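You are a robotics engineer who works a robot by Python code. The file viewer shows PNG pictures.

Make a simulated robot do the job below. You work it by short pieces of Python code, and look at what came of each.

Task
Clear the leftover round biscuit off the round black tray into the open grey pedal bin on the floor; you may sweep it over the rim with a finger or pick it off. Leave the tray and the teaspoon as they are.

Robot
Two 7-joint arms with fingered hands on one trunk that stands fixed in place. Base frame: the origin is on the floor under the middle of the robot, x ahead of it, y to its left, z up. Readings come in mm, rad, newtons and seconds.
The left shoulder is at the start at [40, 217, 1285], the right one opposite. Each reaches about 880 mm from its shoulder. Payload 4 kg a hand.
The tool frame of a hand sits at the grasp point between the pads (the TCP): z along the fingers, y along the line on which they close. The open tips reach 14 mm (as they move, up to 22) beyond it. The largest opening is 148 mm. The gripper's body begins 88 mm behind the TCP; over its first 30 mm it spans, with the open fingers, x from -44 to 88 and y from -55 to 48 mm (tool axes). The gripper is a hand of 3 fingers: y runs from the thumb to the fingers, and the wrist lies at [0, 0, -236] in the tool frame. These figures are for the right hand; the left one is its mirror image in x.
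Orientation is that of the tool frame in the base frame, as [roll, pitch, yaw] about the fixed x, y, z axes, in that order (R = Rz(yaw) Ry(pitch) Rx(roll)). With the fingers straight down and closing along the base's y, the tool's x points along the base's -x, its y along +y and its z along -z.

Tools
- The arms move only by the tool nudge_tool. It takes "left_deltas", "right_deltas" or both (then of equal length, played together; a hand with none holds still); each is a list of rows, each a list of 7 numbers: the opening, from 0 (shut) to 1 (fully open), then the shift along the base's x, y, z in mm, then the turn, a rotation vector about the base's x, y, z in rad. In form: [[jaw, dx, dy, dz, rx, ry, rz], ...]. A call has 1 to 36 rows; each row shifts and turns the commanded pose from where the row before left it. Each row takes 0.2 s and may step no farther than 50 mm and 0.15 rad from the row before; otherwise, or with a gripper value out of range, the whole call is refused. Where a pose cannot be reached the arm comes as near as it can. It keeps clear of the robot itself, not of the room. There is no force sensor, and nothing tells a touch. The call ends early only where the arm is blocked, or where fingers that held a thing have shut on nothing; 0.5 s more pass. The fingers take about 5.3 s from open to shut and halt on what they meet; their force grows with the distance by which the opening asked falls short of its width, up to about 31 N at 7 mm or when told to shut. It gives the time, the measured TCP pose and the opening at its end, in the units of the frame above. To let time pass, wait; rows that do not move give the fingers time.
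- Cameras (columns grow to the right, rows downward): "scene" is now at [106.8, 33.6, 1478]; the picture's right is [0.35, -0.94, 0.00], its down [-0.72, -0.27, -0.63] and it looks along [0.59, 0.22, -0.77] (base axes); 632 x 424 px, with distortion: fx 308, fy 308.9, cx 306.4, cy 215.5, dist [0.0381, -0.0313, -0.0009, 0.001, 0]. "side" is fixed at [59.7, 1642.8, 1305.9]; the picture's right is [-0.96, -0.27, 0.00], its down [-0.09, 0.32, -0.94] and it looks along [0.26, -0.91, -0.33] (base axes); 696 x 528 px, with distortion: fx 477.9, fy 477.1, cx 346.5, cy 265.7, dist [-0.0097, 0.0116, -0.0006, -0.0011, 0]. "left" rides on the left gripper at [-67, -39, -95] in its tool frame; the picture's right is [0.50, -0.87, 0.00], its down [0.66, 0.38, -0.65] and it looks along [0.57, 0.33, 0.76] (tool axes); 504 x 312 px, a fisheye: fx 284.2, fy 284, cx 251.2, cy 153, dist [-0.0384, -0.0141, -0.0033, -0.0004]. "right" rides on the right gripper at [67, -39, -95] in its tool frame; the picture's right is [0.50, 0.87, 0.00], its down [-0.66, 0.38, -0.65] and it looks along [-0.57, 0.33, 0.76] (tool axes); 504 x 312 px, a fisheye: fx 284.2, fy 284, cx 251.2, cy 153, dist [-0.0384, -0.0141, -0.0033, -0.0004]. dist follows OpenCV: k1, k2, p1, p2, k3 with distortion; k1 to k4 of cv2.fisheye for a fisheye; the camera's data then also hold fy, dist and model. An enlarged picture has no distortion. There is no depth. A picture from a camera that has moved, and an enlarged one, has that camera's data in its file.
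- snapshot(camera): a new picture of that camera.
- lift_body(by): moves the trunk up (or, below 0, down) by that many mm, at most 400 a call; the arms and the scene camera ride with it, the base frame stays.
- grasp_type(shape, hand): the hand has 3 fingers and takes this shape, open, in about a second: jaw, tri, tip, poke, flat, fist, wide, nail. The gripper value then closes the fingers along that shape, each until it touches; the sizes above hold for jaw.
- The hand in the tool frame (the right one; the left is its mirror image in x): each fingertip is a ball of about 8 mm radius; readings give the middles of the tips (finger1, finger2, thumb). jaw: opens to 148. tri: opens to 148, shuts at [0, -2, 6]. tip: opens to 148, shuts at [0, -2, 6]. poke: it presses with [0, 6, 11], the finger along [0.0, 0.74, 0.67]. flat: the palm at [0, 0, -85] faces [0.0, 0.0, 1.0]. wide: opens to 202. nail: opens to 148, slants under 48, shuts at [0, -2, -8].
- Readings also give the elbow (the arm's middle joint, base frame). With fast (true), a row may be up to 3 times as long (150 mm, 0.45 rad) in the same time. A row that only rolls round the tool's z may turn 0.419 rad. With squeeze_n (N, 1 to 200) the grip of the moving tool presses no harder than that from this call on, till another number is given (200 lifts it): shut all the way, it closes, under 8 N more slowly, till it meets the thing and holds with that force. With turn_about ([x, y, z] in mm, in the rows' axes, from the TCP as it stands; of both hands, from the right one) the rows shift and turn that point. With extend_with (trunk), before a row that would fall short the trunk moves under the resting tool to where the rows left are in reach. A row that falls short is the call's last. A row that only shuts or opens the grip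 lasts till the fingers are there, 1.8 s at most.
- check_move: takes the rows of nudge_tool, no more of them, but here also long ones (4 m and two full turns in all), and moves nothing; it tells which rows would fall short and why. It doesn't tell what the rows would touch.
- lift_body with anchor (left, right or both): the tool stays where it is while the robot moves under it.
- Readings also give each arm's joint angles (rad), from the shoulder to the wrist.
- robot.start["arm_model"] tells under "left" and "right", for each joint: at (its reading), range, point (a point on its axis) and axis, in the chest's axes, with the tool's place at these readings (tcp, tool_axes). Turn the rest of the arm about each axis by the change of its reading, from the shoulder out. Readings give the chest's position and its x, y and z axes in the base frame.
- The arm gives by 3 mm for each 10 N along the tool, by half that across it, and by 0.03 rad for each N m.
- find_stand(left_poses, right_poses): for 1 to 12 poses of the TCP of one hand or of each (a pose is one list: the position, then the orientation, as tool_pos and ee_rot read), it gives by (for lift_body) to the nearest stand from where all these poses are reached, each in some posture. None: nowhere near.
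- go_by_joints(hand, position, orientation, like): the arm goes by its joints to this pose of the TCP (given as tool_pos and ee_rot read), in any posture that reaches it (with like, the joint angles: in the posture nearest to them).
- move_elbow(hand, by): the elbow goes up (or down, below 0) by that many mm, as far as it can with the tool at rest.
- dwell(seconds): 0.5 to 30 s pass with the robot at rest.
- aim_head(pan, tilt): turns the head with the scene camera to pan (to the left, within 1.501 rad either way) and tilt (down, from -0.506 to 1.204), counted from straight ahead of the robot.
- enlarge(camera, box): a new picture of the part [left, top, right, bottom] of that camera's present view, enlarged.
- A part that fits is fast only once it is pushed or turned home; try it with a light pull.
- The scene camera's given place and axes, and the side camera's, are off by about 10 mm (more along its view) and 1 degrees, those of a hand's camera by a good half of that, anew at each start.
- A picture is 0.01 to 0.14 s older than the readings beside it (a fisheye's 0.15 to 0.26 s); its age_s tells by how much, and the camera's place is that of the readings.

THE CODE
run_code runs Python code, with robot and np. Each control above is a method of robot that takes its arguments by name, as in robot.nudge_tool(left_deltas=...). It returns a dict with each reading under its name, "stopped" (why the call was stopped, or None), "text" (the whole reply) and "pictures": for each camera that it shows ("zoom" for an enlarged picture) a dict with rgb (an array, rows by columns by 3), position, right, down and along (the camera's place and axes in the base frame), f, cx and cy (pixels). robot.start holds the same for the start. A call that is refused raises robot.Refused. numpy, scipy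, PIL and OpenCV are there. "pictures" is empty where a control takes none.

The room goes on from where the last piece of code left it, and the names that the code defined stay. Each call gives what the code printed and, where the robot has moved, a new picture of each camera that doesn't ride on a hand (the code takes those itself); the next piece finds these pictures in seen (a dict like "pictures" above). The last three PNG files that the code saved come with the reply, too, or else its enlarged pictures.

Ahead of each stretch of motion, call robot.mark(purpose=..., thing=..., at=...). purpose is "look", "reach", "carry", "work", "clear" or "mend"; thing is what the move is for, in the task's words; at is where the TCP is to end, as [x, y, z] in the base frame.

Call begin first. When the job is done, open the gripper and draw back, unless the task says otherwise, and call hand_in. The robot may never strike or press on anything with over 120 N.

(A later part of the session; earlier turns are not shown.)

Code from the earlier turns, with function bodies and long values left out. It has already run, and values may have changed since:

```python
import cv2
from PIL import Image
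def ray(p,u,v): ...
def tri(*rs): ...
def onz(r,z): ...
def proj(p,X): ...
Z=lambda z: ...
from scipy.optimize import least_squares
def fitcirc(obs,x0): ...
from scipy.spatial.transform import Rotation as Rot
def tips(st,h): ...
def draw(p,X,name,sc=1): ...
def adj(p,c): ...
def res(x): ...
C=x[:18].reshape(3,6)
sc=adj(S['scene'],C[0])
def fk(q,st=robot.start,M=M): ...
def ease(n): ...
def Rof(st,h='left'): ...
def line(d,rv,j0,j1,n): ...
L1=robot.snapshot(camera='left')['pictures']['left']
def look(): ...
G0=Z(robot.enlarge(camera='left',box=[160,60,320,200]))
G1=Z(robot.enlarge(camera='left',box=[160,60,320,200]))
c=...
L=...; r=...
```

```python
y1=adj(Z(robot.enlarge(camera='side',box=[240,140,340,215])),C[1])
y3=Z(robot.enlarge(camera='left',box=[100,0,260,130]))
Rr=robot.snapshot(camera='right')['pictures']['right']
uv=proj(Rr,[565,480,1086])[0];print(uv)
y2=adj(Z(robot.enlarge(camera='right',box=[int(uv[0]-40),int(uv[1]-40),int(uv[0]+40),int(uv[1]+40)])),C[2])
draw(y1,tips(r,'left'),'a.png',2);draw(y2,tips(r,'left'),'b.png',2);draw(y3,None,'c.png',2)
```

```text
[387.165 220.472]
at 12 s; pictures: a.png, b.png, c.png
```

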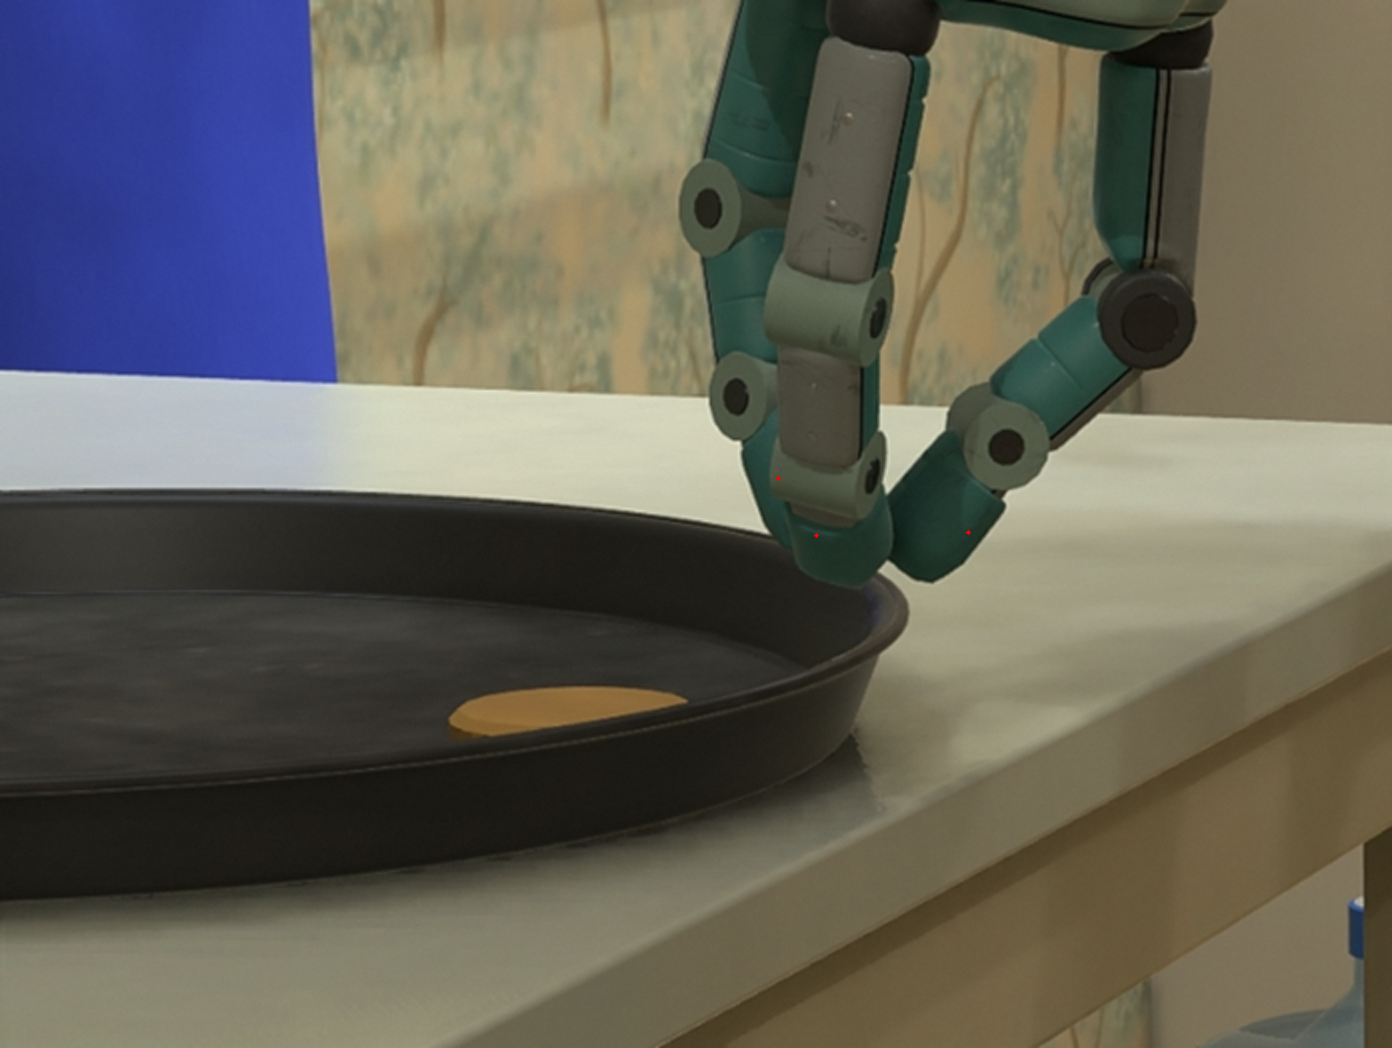

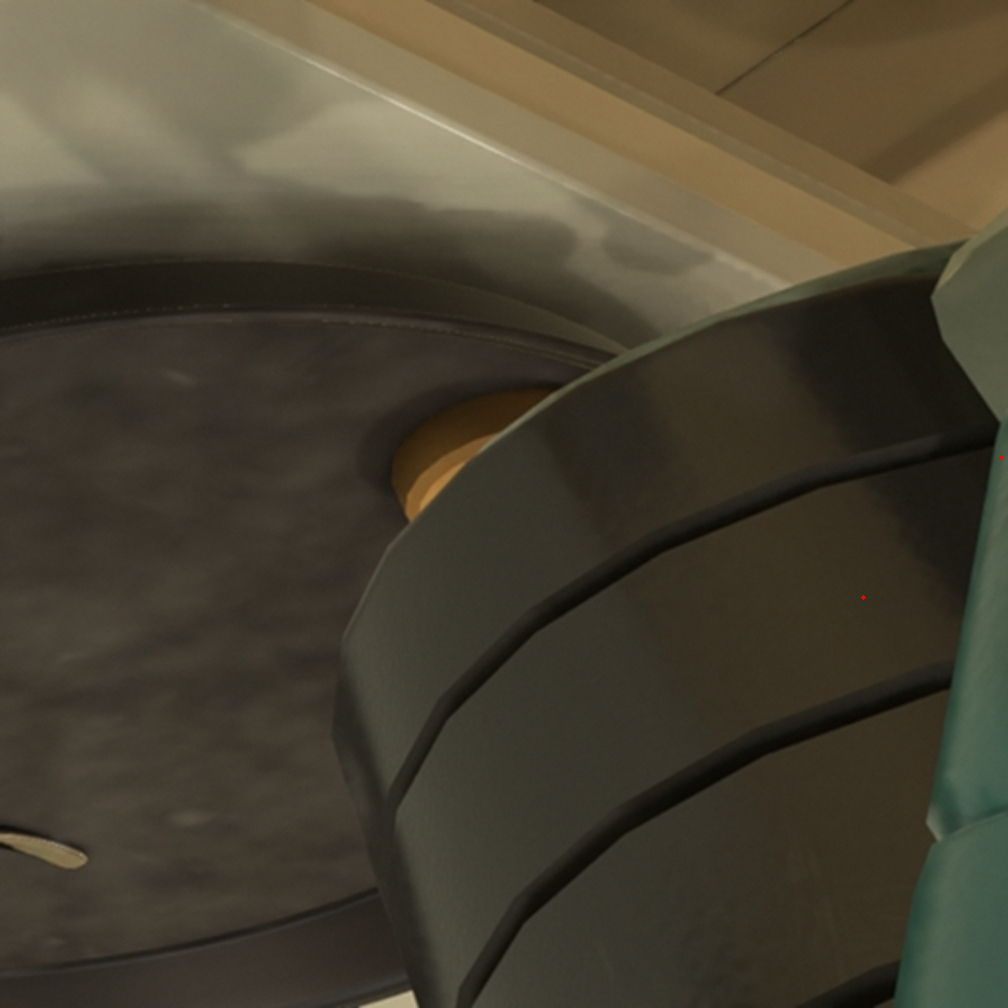

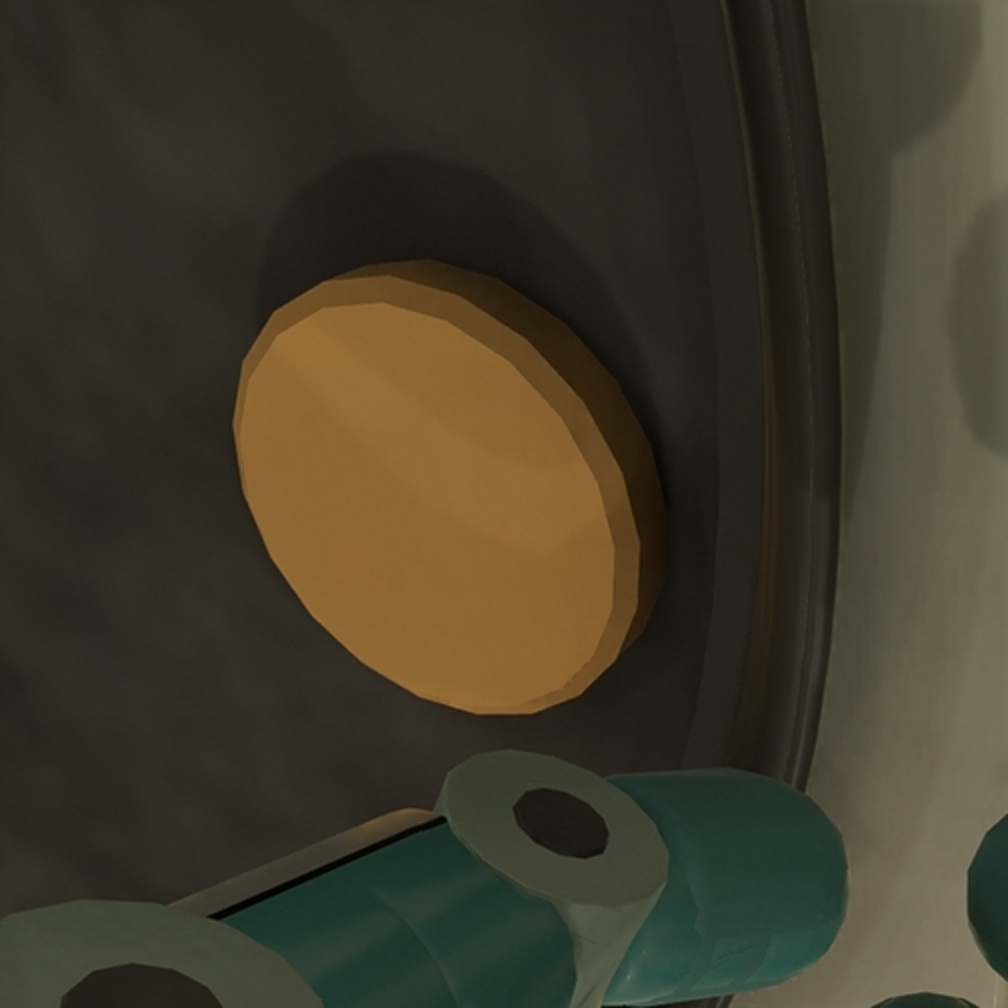

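```python
def adjL(p):
    q=dict(p);a=-6.0/284*0+0
    R=Rot.from_rotvec(p['down']*(5.5/284)-p['right']*(4.5/284)).as_matrix()
    for k in('right','down','along'):q[k]=R@p[k]
    return q
print('check',onz(ray(adjL(L1),245.3,75.5),1086.5))
B2=onz(ray(adjL(y3),214,254),1086.5);print(B2,np.hypot(*(B2[:2]-[687.8,473.5])),np.degrees(np.arctan2(*(B2[:2]-[687.8,473.5])[::-1])))
print(tri(ray(adjL(y3),214,254),ray(y1,285,353)))
for uv,z in [((358,260),1075.5),((380,260),1076),((391,260),1094),((420,260),1094)]:
    X=onz(ray(adjL(y3),*uv),z);print(X,np.hypot(*(X[:2]-[687.8,473.5])))
for yw in (-0.55,-0.65):
    Rg=Rot.from_euler('xyz',[np.pi,0,np.pi+yw]);rv=(Rg*Rof(r).inv()).as_rotvec()
    d=np.array([B2[0],B2[1],1130])-r['left_tool_pos']
    print(robot.check_move(left_deltas=[[0.4,*d,*rv],[0.4,0,0,-55,0,0,0]])['text'])
```

```text
check [ 618.853  472.584 1086.5  ]
[ 564.706  488.343 1086.5  ] 123.98585866439632 173.1243331233287
(array([ 564.502,  488.155, 1087.088]), [np.float64(0.133838801604984), np.float64(0.13383880160511213)])
[ 535.49  489.66 1075.5 ] 153.1652476203826
[ 530.072  488.751 1076.   ] 158.46353843246268
[ 521.832  481.198 1094.   ] 166.14691856655006
[ 515.892  480.397 1094.   ] 172.04642867443988
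every row is in reach
left fingertips at the last pose, as now bent (base frame): [[579.0, 488.0, 1068.0], [562.0, 497.0, 1068.0], [561.0, 480.0, 1068.0]]
every row is in reach
left fingertips at the last pose, as now bent (base frame): [[578.0, 486.0, 1068.0], [563.0, 497.0, 1068.0], [560.0, 480.0, 1068.0]]
at 12 s; pictures: scene, side
```

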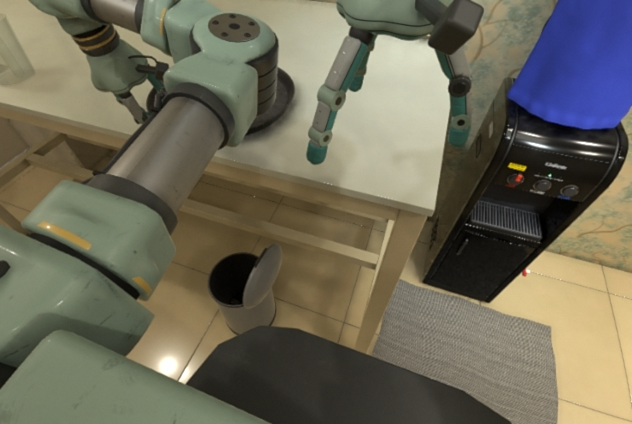

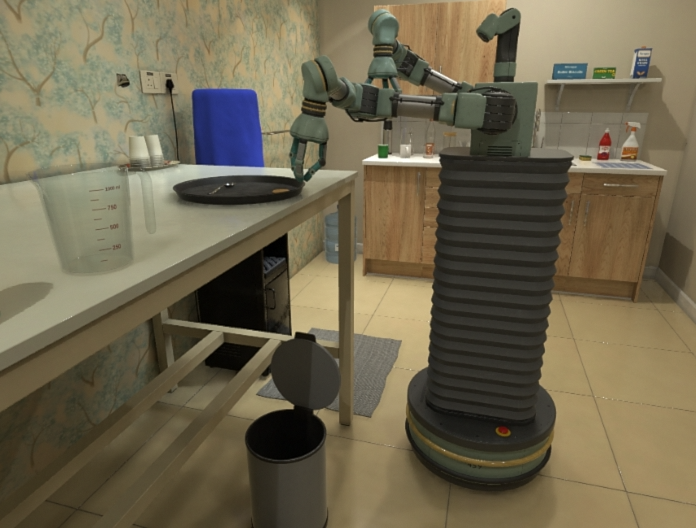

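```python
robot.mark(purpose='mend',thing='round biscuit',at=[566,488,1120])
r=robot.grasp_type(shape='nail',hand='left')
print(r['left_tool_pos'],r['left_grip_width'],r['left_fingertips'])
Rg=Rot.from_euler('xyz',[np.pi,0,np.pi-0.65]);rv=(Rg*Rof(r).inv()).as_rotvec()
d=np.array([566,488.3,1122])-r['left_tool_pos']
r=robot.nudge_tool(left_deltas=line(d,rv,0.38,0.38,14))
print(r['text'])
def look(bx=[235,135,335,210]):
    global y1,L
    y1=adj(Z(robot.enlarge(camera='side',box=bx)),C[1])
    y2=adj(Z(robot.enlarge(camera='right',box=[350,185,425,260])),C[2])
    L=robot.snapshot(camera='left')['pictures']['left']
    T1=tips(r,'left');print(T1)
    draw(y1,T1,'a.png',2);draw(y2,T1,'b.png',2);draw(L,None,'c.png',2)
look()
```

```text
[498.0, 506.6, 1133.9] 137.3 [[-69.6, 40.0, 7.1], [68.0, 39.3, 7.2], [0.7, -77.9, 6.7]]
t: 17.1
left_tool_pos: [567.6, 487.4, 1121.1]
left_ee_rot: [-3.142, 0.003, 2.49]
left_grip_width: 54.7
left_shape: nail
left_fingertips: [[-31.6, 18.1, -3.2], [31.1, 17.7, -3.4], [-0.4, -36.8, -4.4]]
left_joint angles: [1.545, 0.066, 1.197, 1.031, 0.899, 2.389, 2.101]
left_elbow: [402.9, 269.0, 1283.6]
right_tool_pos: [392.0, 63.4, 1290.1]
right_ee_rot: [-3.141, -0.004, 3.14]
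right_grip_width: 147.6
right_shape: jaw
right_fingertips: [[70.9, 41.3, 6.2], [-71.3, 41.3, 5.9], [0.3, -81.5, 6.4]]
right_joint angles: [1.995, 0.042, -1.295, 1.538, -2.018, 2.353, 2.313]
right_elbow: [368.5, -202.3, 1438.9]
left joints allow a turn about the tool's z of: [5.934, -1.047]
trunk travel left (down, up): [-451.0, 55.0]
chest position: [6.3, 2.3, 1280.6]
chest axes: [[1.0, 0.0, -0.0051], [0.0, 1.0, -0.0014], [0.0051, 0.0014, 1.0]]
head pan, tilt: [0.361, 0.878]
[[ 603.694  482.633 1124.402]
 [ 553.597  520.339 1124.414]
 [ 545.589  457.904 1125.486]]
at 17 s; pictures: scene, side, a.png, b.png, c.png
```

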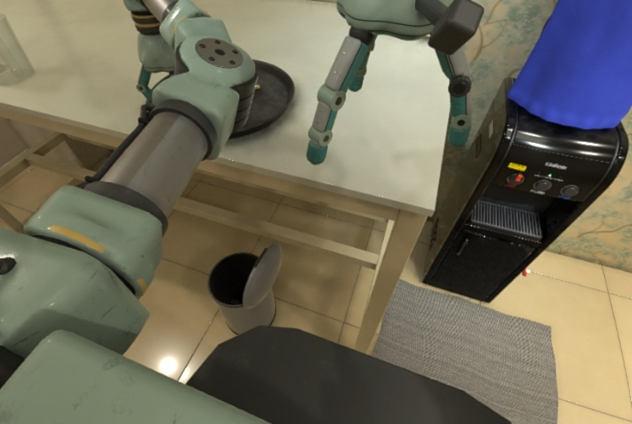

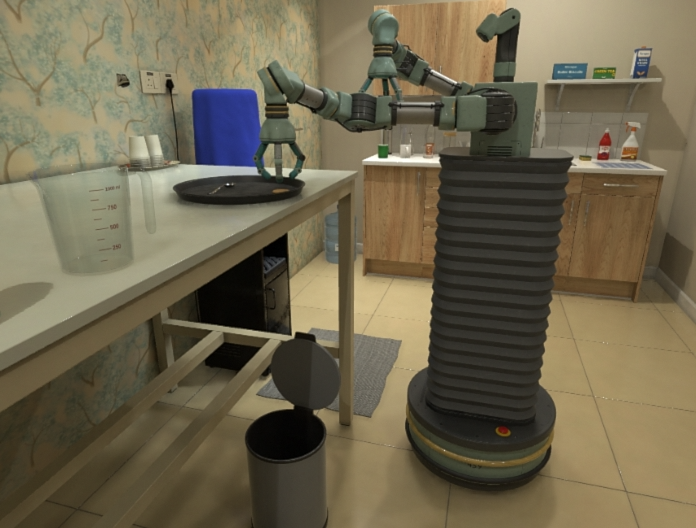

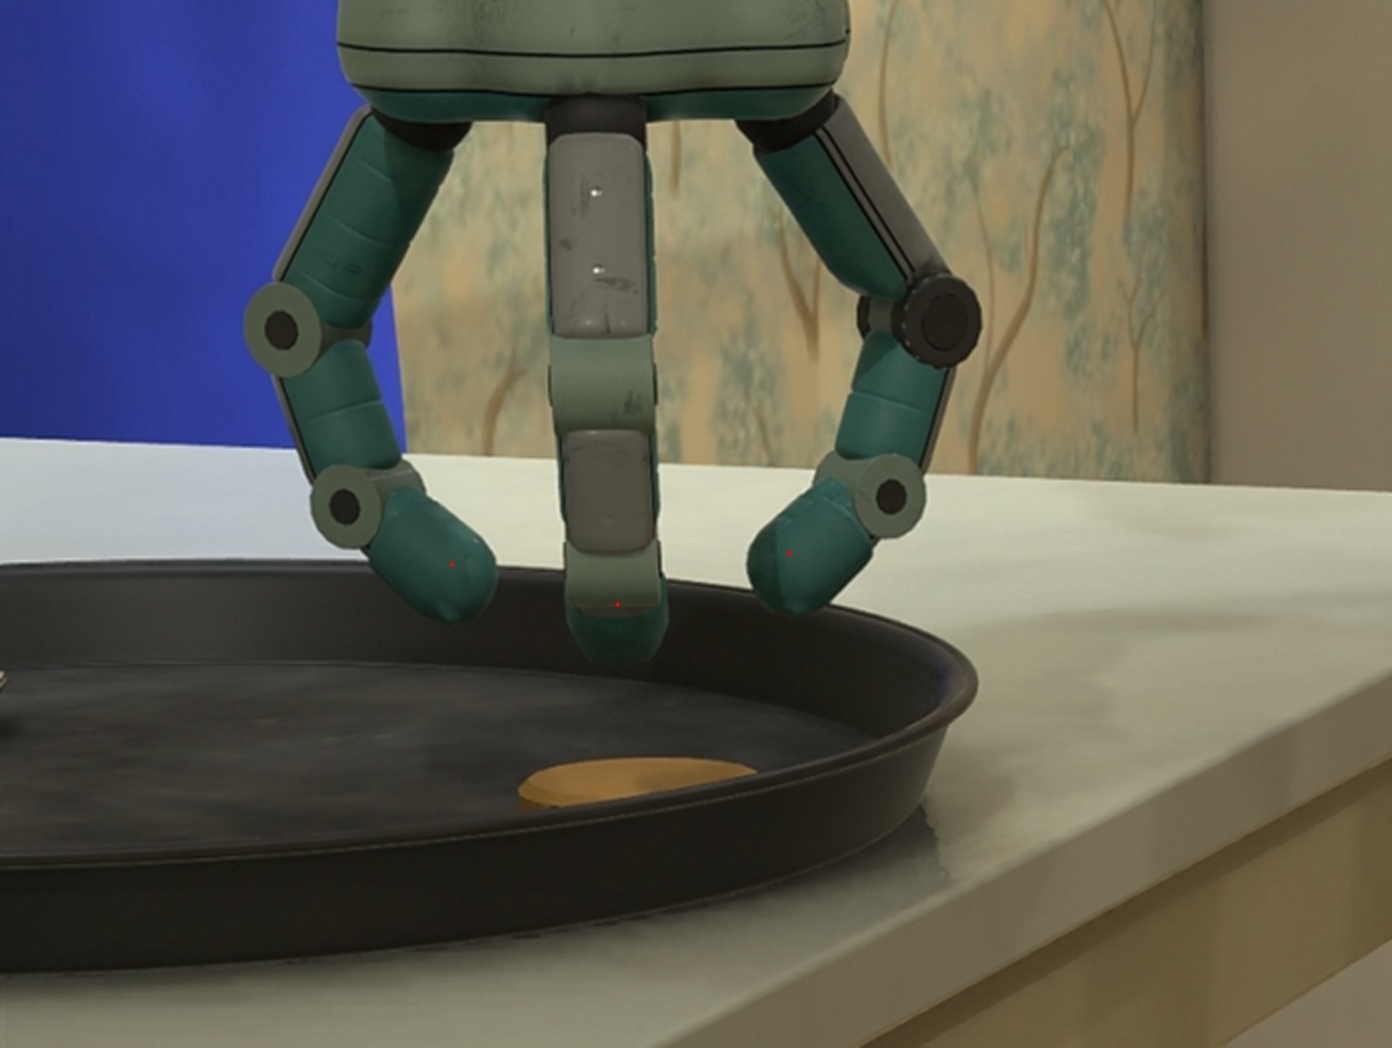

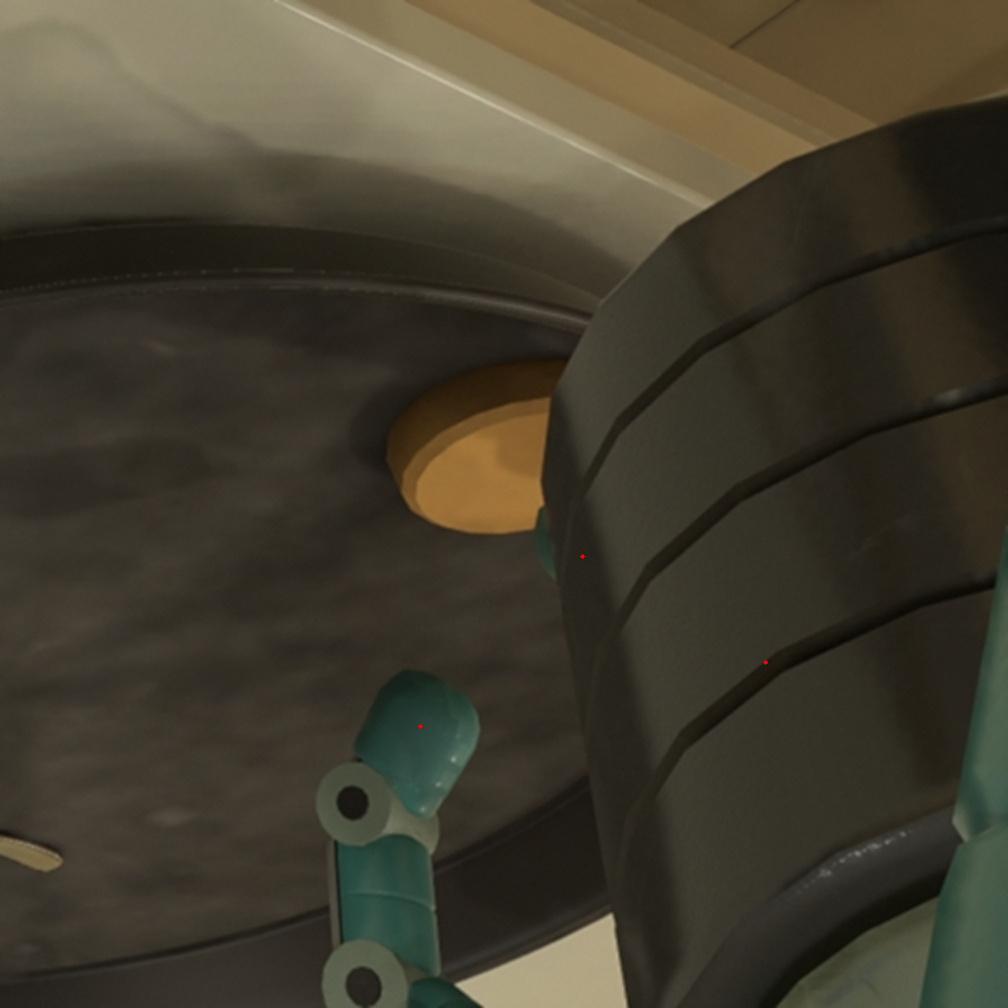

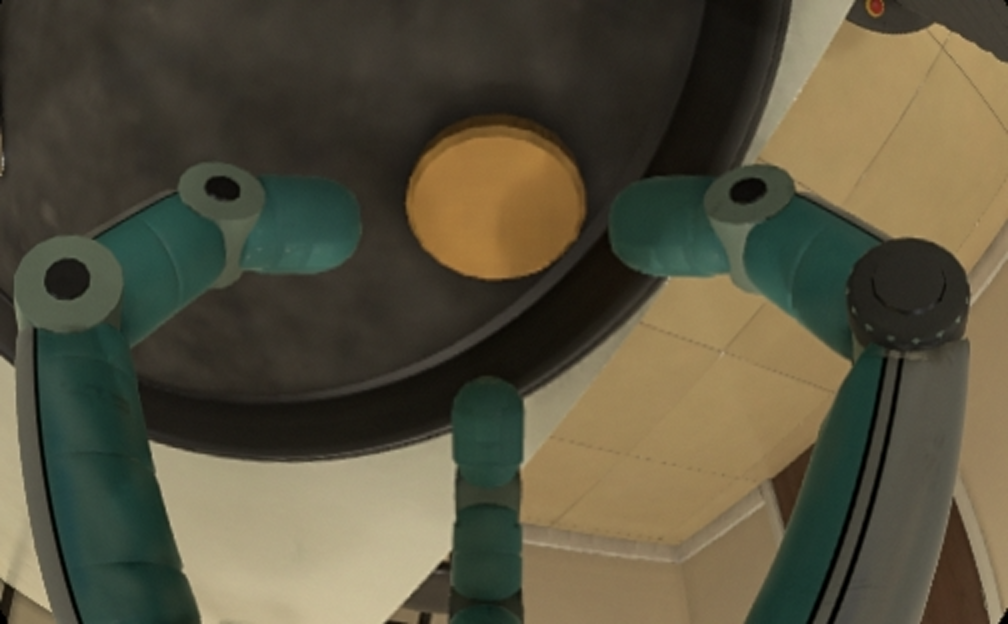

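```python
def bis(L,z=1084.5):
    im=L['rgb'].astype(int);m=((im[...,0]-im[...,2])>55)&(im[...,0]-im[...,1]>25)&(im[...,0]>125)
    m[:,:170]=0;m[:,320:]=0;m[200:]=0
    n,lab,st,ce=cv2.connectedComponentsWithStats(m.astype(np.uint8));k=1+np.argmax(st[1:,4])
    cnt=max(cv2.findContours((lab==k).astype(np.uint8),cv2.RETR_EXTERNAL,cv2.CHAIN_APPROX_NONE)[0],key=len)[:,0]
    P=np.array([onz(ray(adjL(L),*uv),z)[:2] for uv in cnt])
    return least_squares(lambda c:np.hypot(*(P-c[:2]).T)-c[2],[*P.mean(0),23],loss='soft_l1').x
print(bis(L),r['left_tool_pos'])
robot.mark(purpose='mend',thing='round biscuit',at=[569,488,1096])
r=robot.nudge_tool(left_deltas=line([1.5,0.5,-25],[0,0,0],0.38,0.38,4))
print(r['left_tool_pos'],r['left_grip_width'],r['left_fingertips']);look();print(bis(L))
```

```text
[564.932 491.586  22.618] [567.6, 487.4, 1121.1]
[567.9, 488.7, 1095.6] 54.7 [[-31.6, 18.1, -3.2], [31.1, 17.7, -3.4], [-0.4, -36.8, -4.4]]
[[ 603.999  483.929 1098.839]
 [ 553.902  521.635 1098.976]
 [ 545.896  459.198 1099.985]]
[567.535 491.152  20.998]
at 18 s; pictures: scene, side, a.png, b.png, c.png
```

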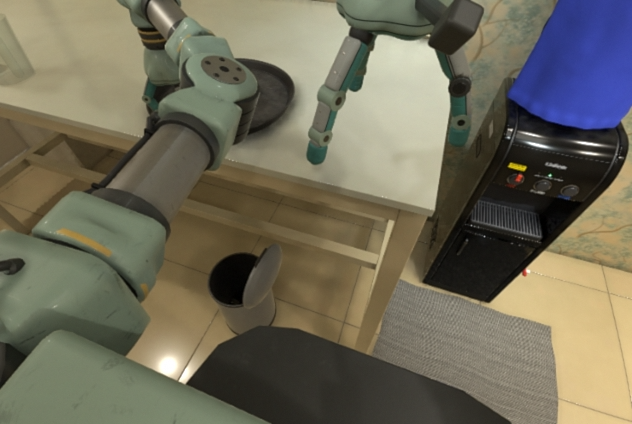

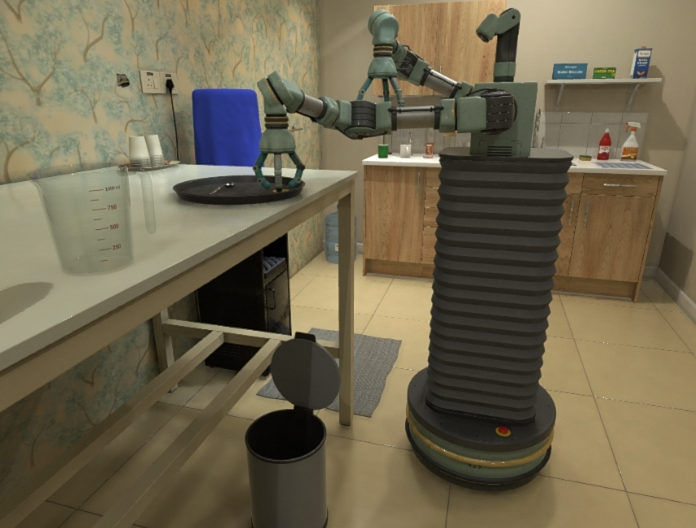

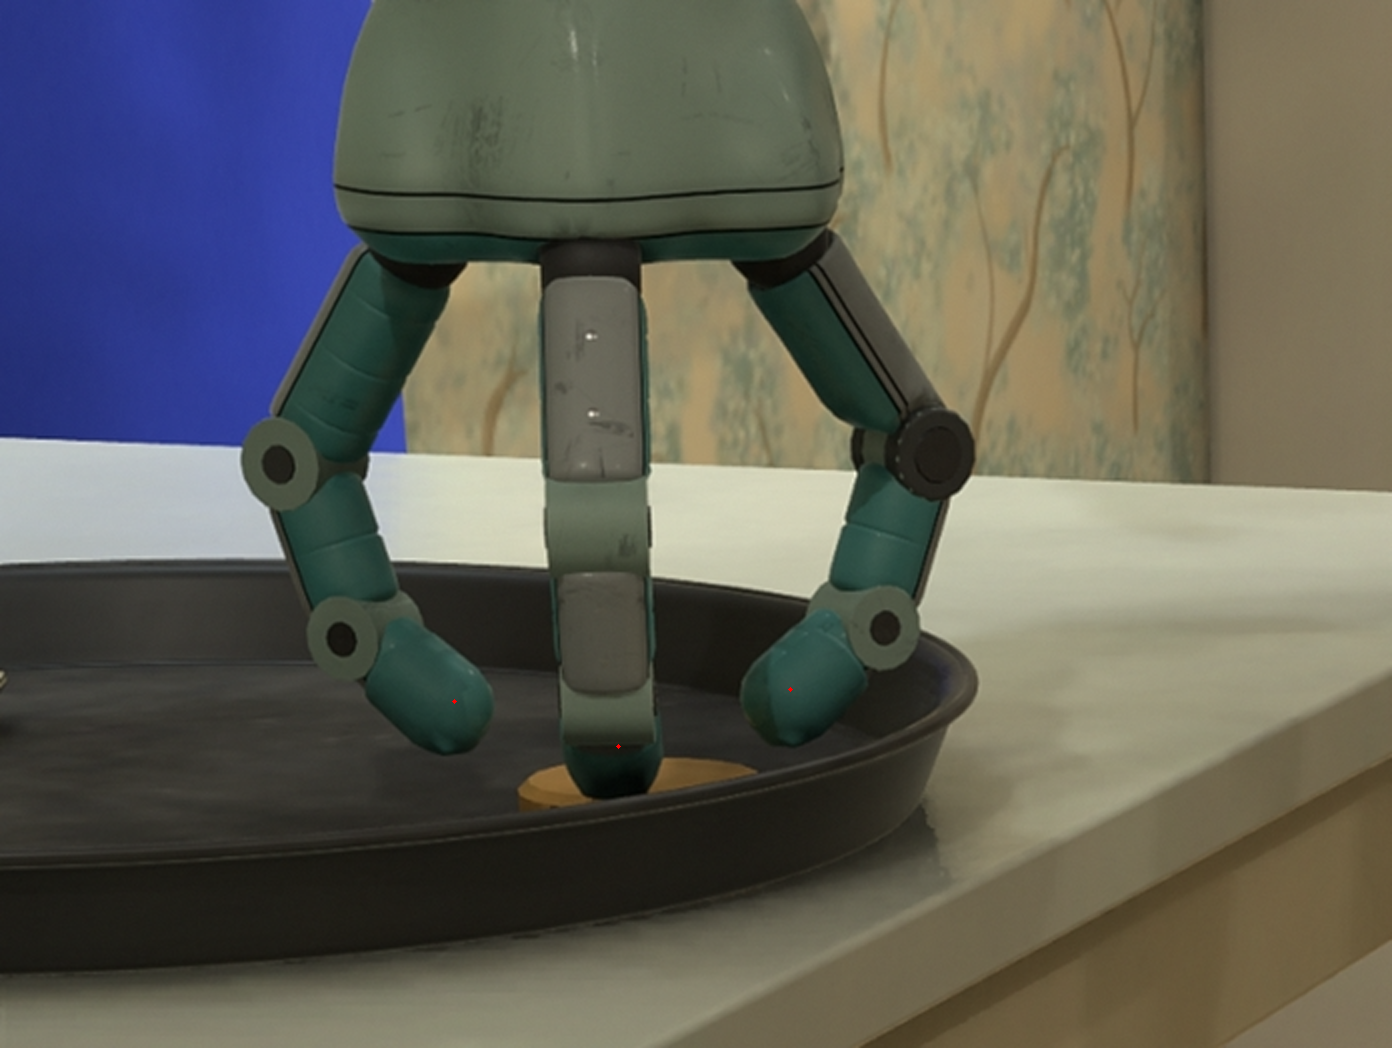

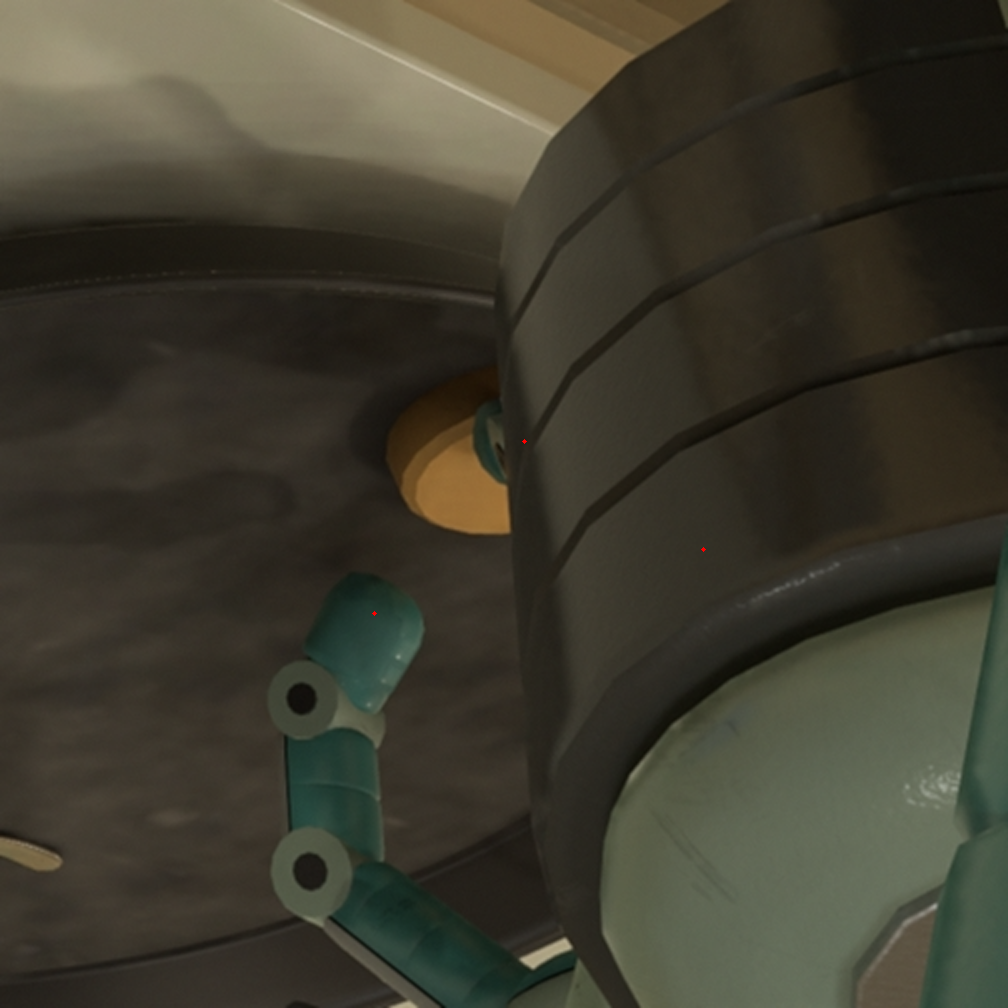

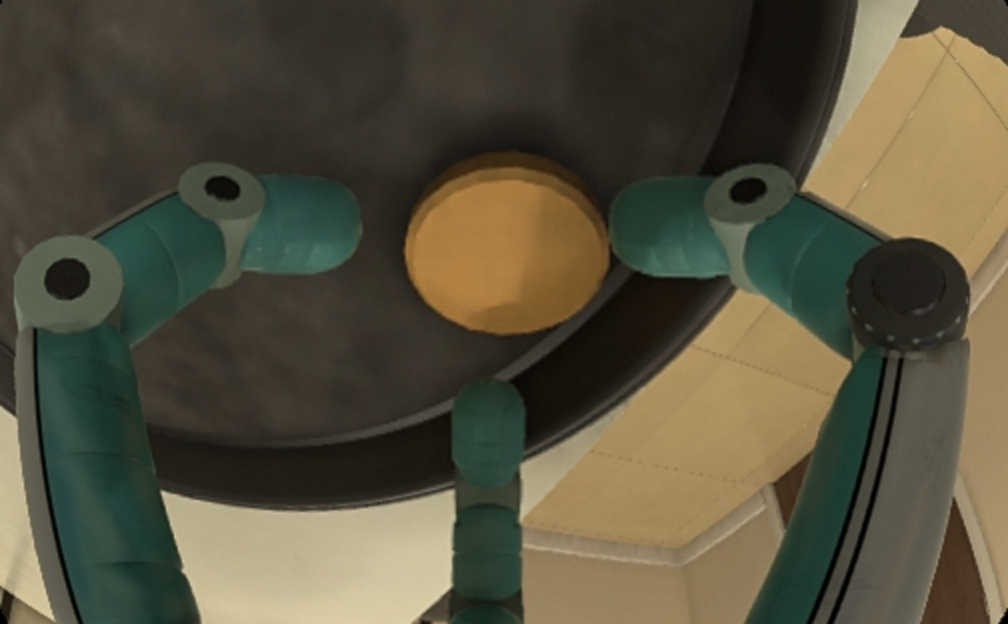

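```python
robot.mark(purpose='mend',thing='round biscuit',at=[575,486,1082])
r=robot.nudge_tool(left_deltas=[[0.38,-0.5,-2,-3,0,0,0],[0.38,0,-0.3,-4,0,0,0],[0.38,1.5,0,-3,0,0,0],[0.38,3.5,-0.3,-1.5,0,0,0],[0.38,2.5,-0.3,-2,0,0,0]])
print(r['left_tool_pos'],r['left_ee_rot'],r['left_grip_width'],r['left_fingertips'],r['stopped']);look();print(bis(L))
```

```text
[576.6, 486.6, 1080.7] [-3.142, 0.003, 2.49] 54.7 [[-31.6, 18.1, -3.2], [31.1, 17.7, -3.4], [-0.4, -36.8, -4.4]] None
[[ 612.694  481.833 1084.002]
 [ 562.597  519.539 1084.014]
 [ 554.589  457.104 1085.086]]
[569.437 490.85   20.644]
at 20 s; pictures: scene, side, a.png, b.png, c.png
```

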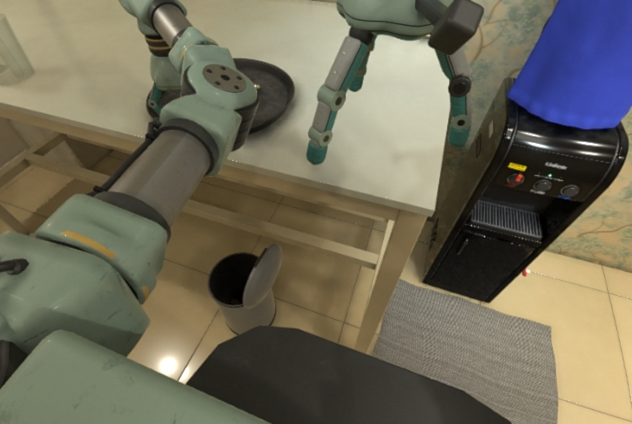

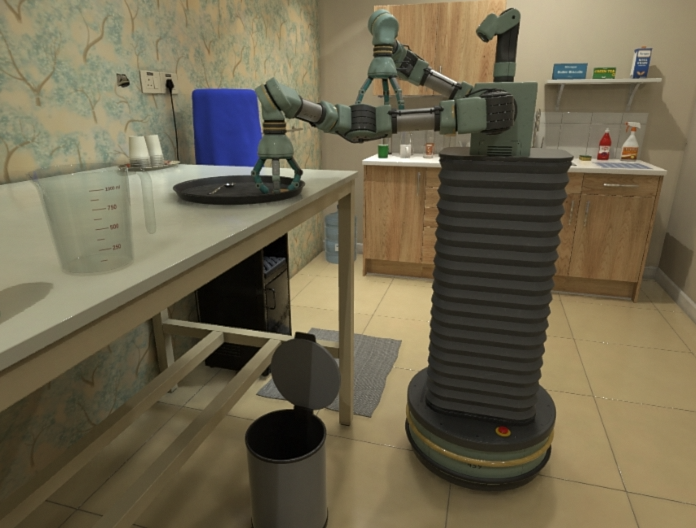

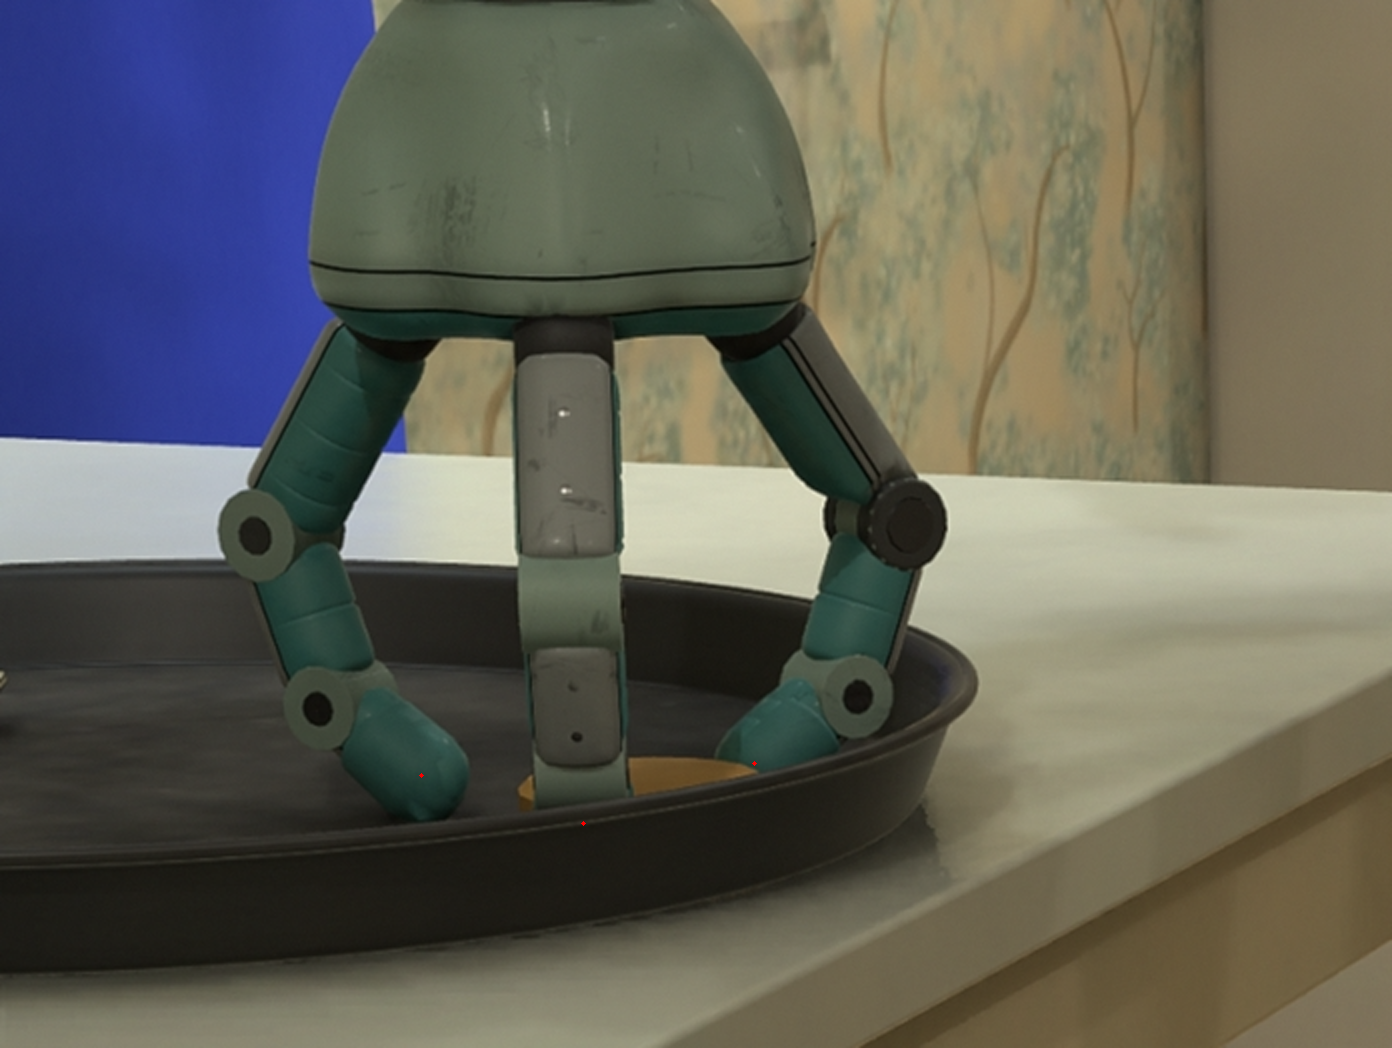

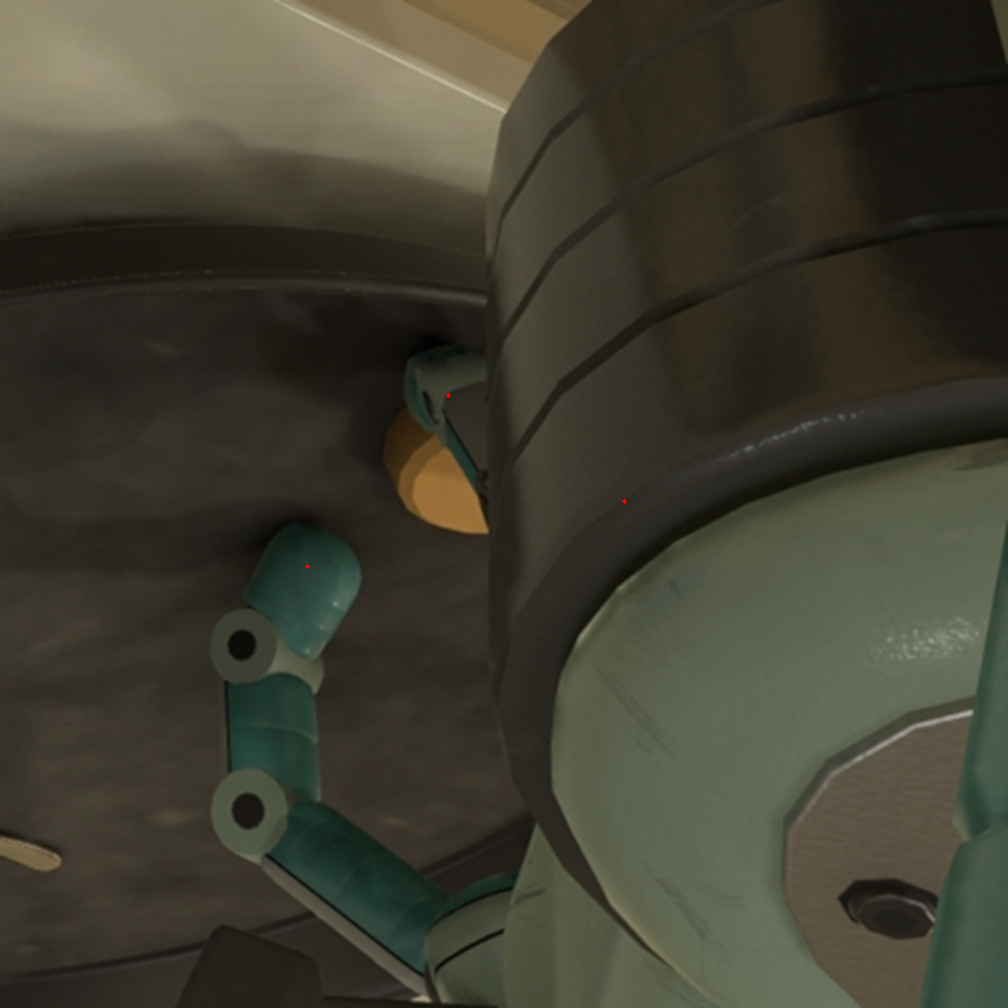

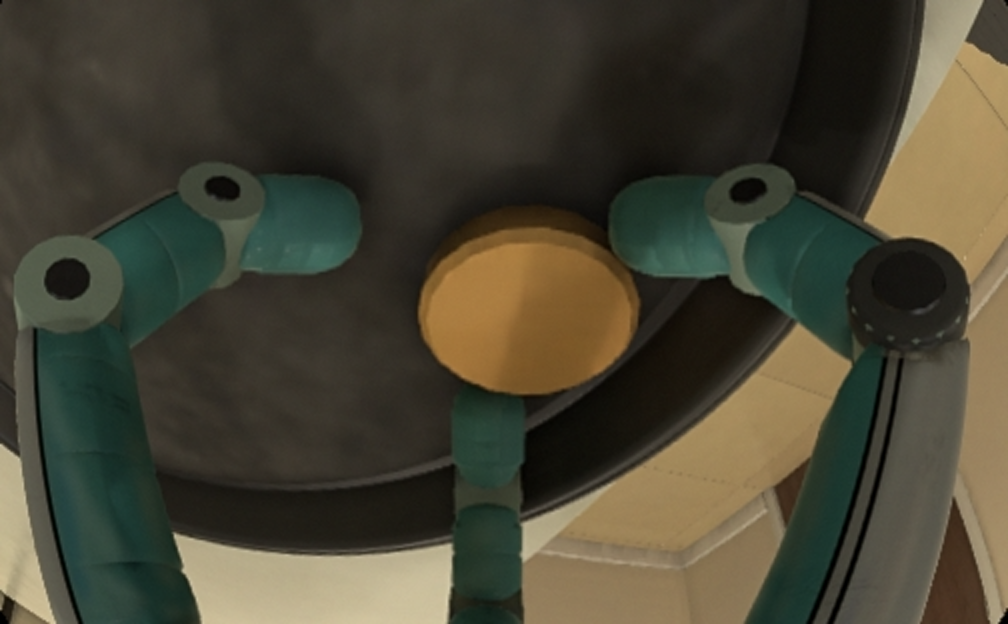

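```python
robot.mark(purpose='mend',thing='round biscuit',at=[570,487,1076])
r=robot.nudge_tool(left_deltas=[[0.38,-4,0.5,0,0,0,0],[0.35,-2.5,0.3,-2,0,0,0],[0.325,0,0,-3,0,0,0]],squeeze_n=5)
print(r['left_tool_pos'],r['left_ee_rot'],r['left_grip_width'],r['left_fingertips'],r['stopped']);look()
```

```text
[568.4, 487.6, 1078.9] [3.14, 0.001, 2.49] 47.4 [[-24.7, 13.9, -6.3], [26.5, 16.6, -6.8], [-0.2, -31.9, -6.4]] None
[[ 596.458  483.669 1085.247]
 [ 557.384  516.865 1085.7  ]
 [ 549.202  462.11  1085.249]]
at 21 s; pictures: scene, side, a.png, b.png, c.png
```

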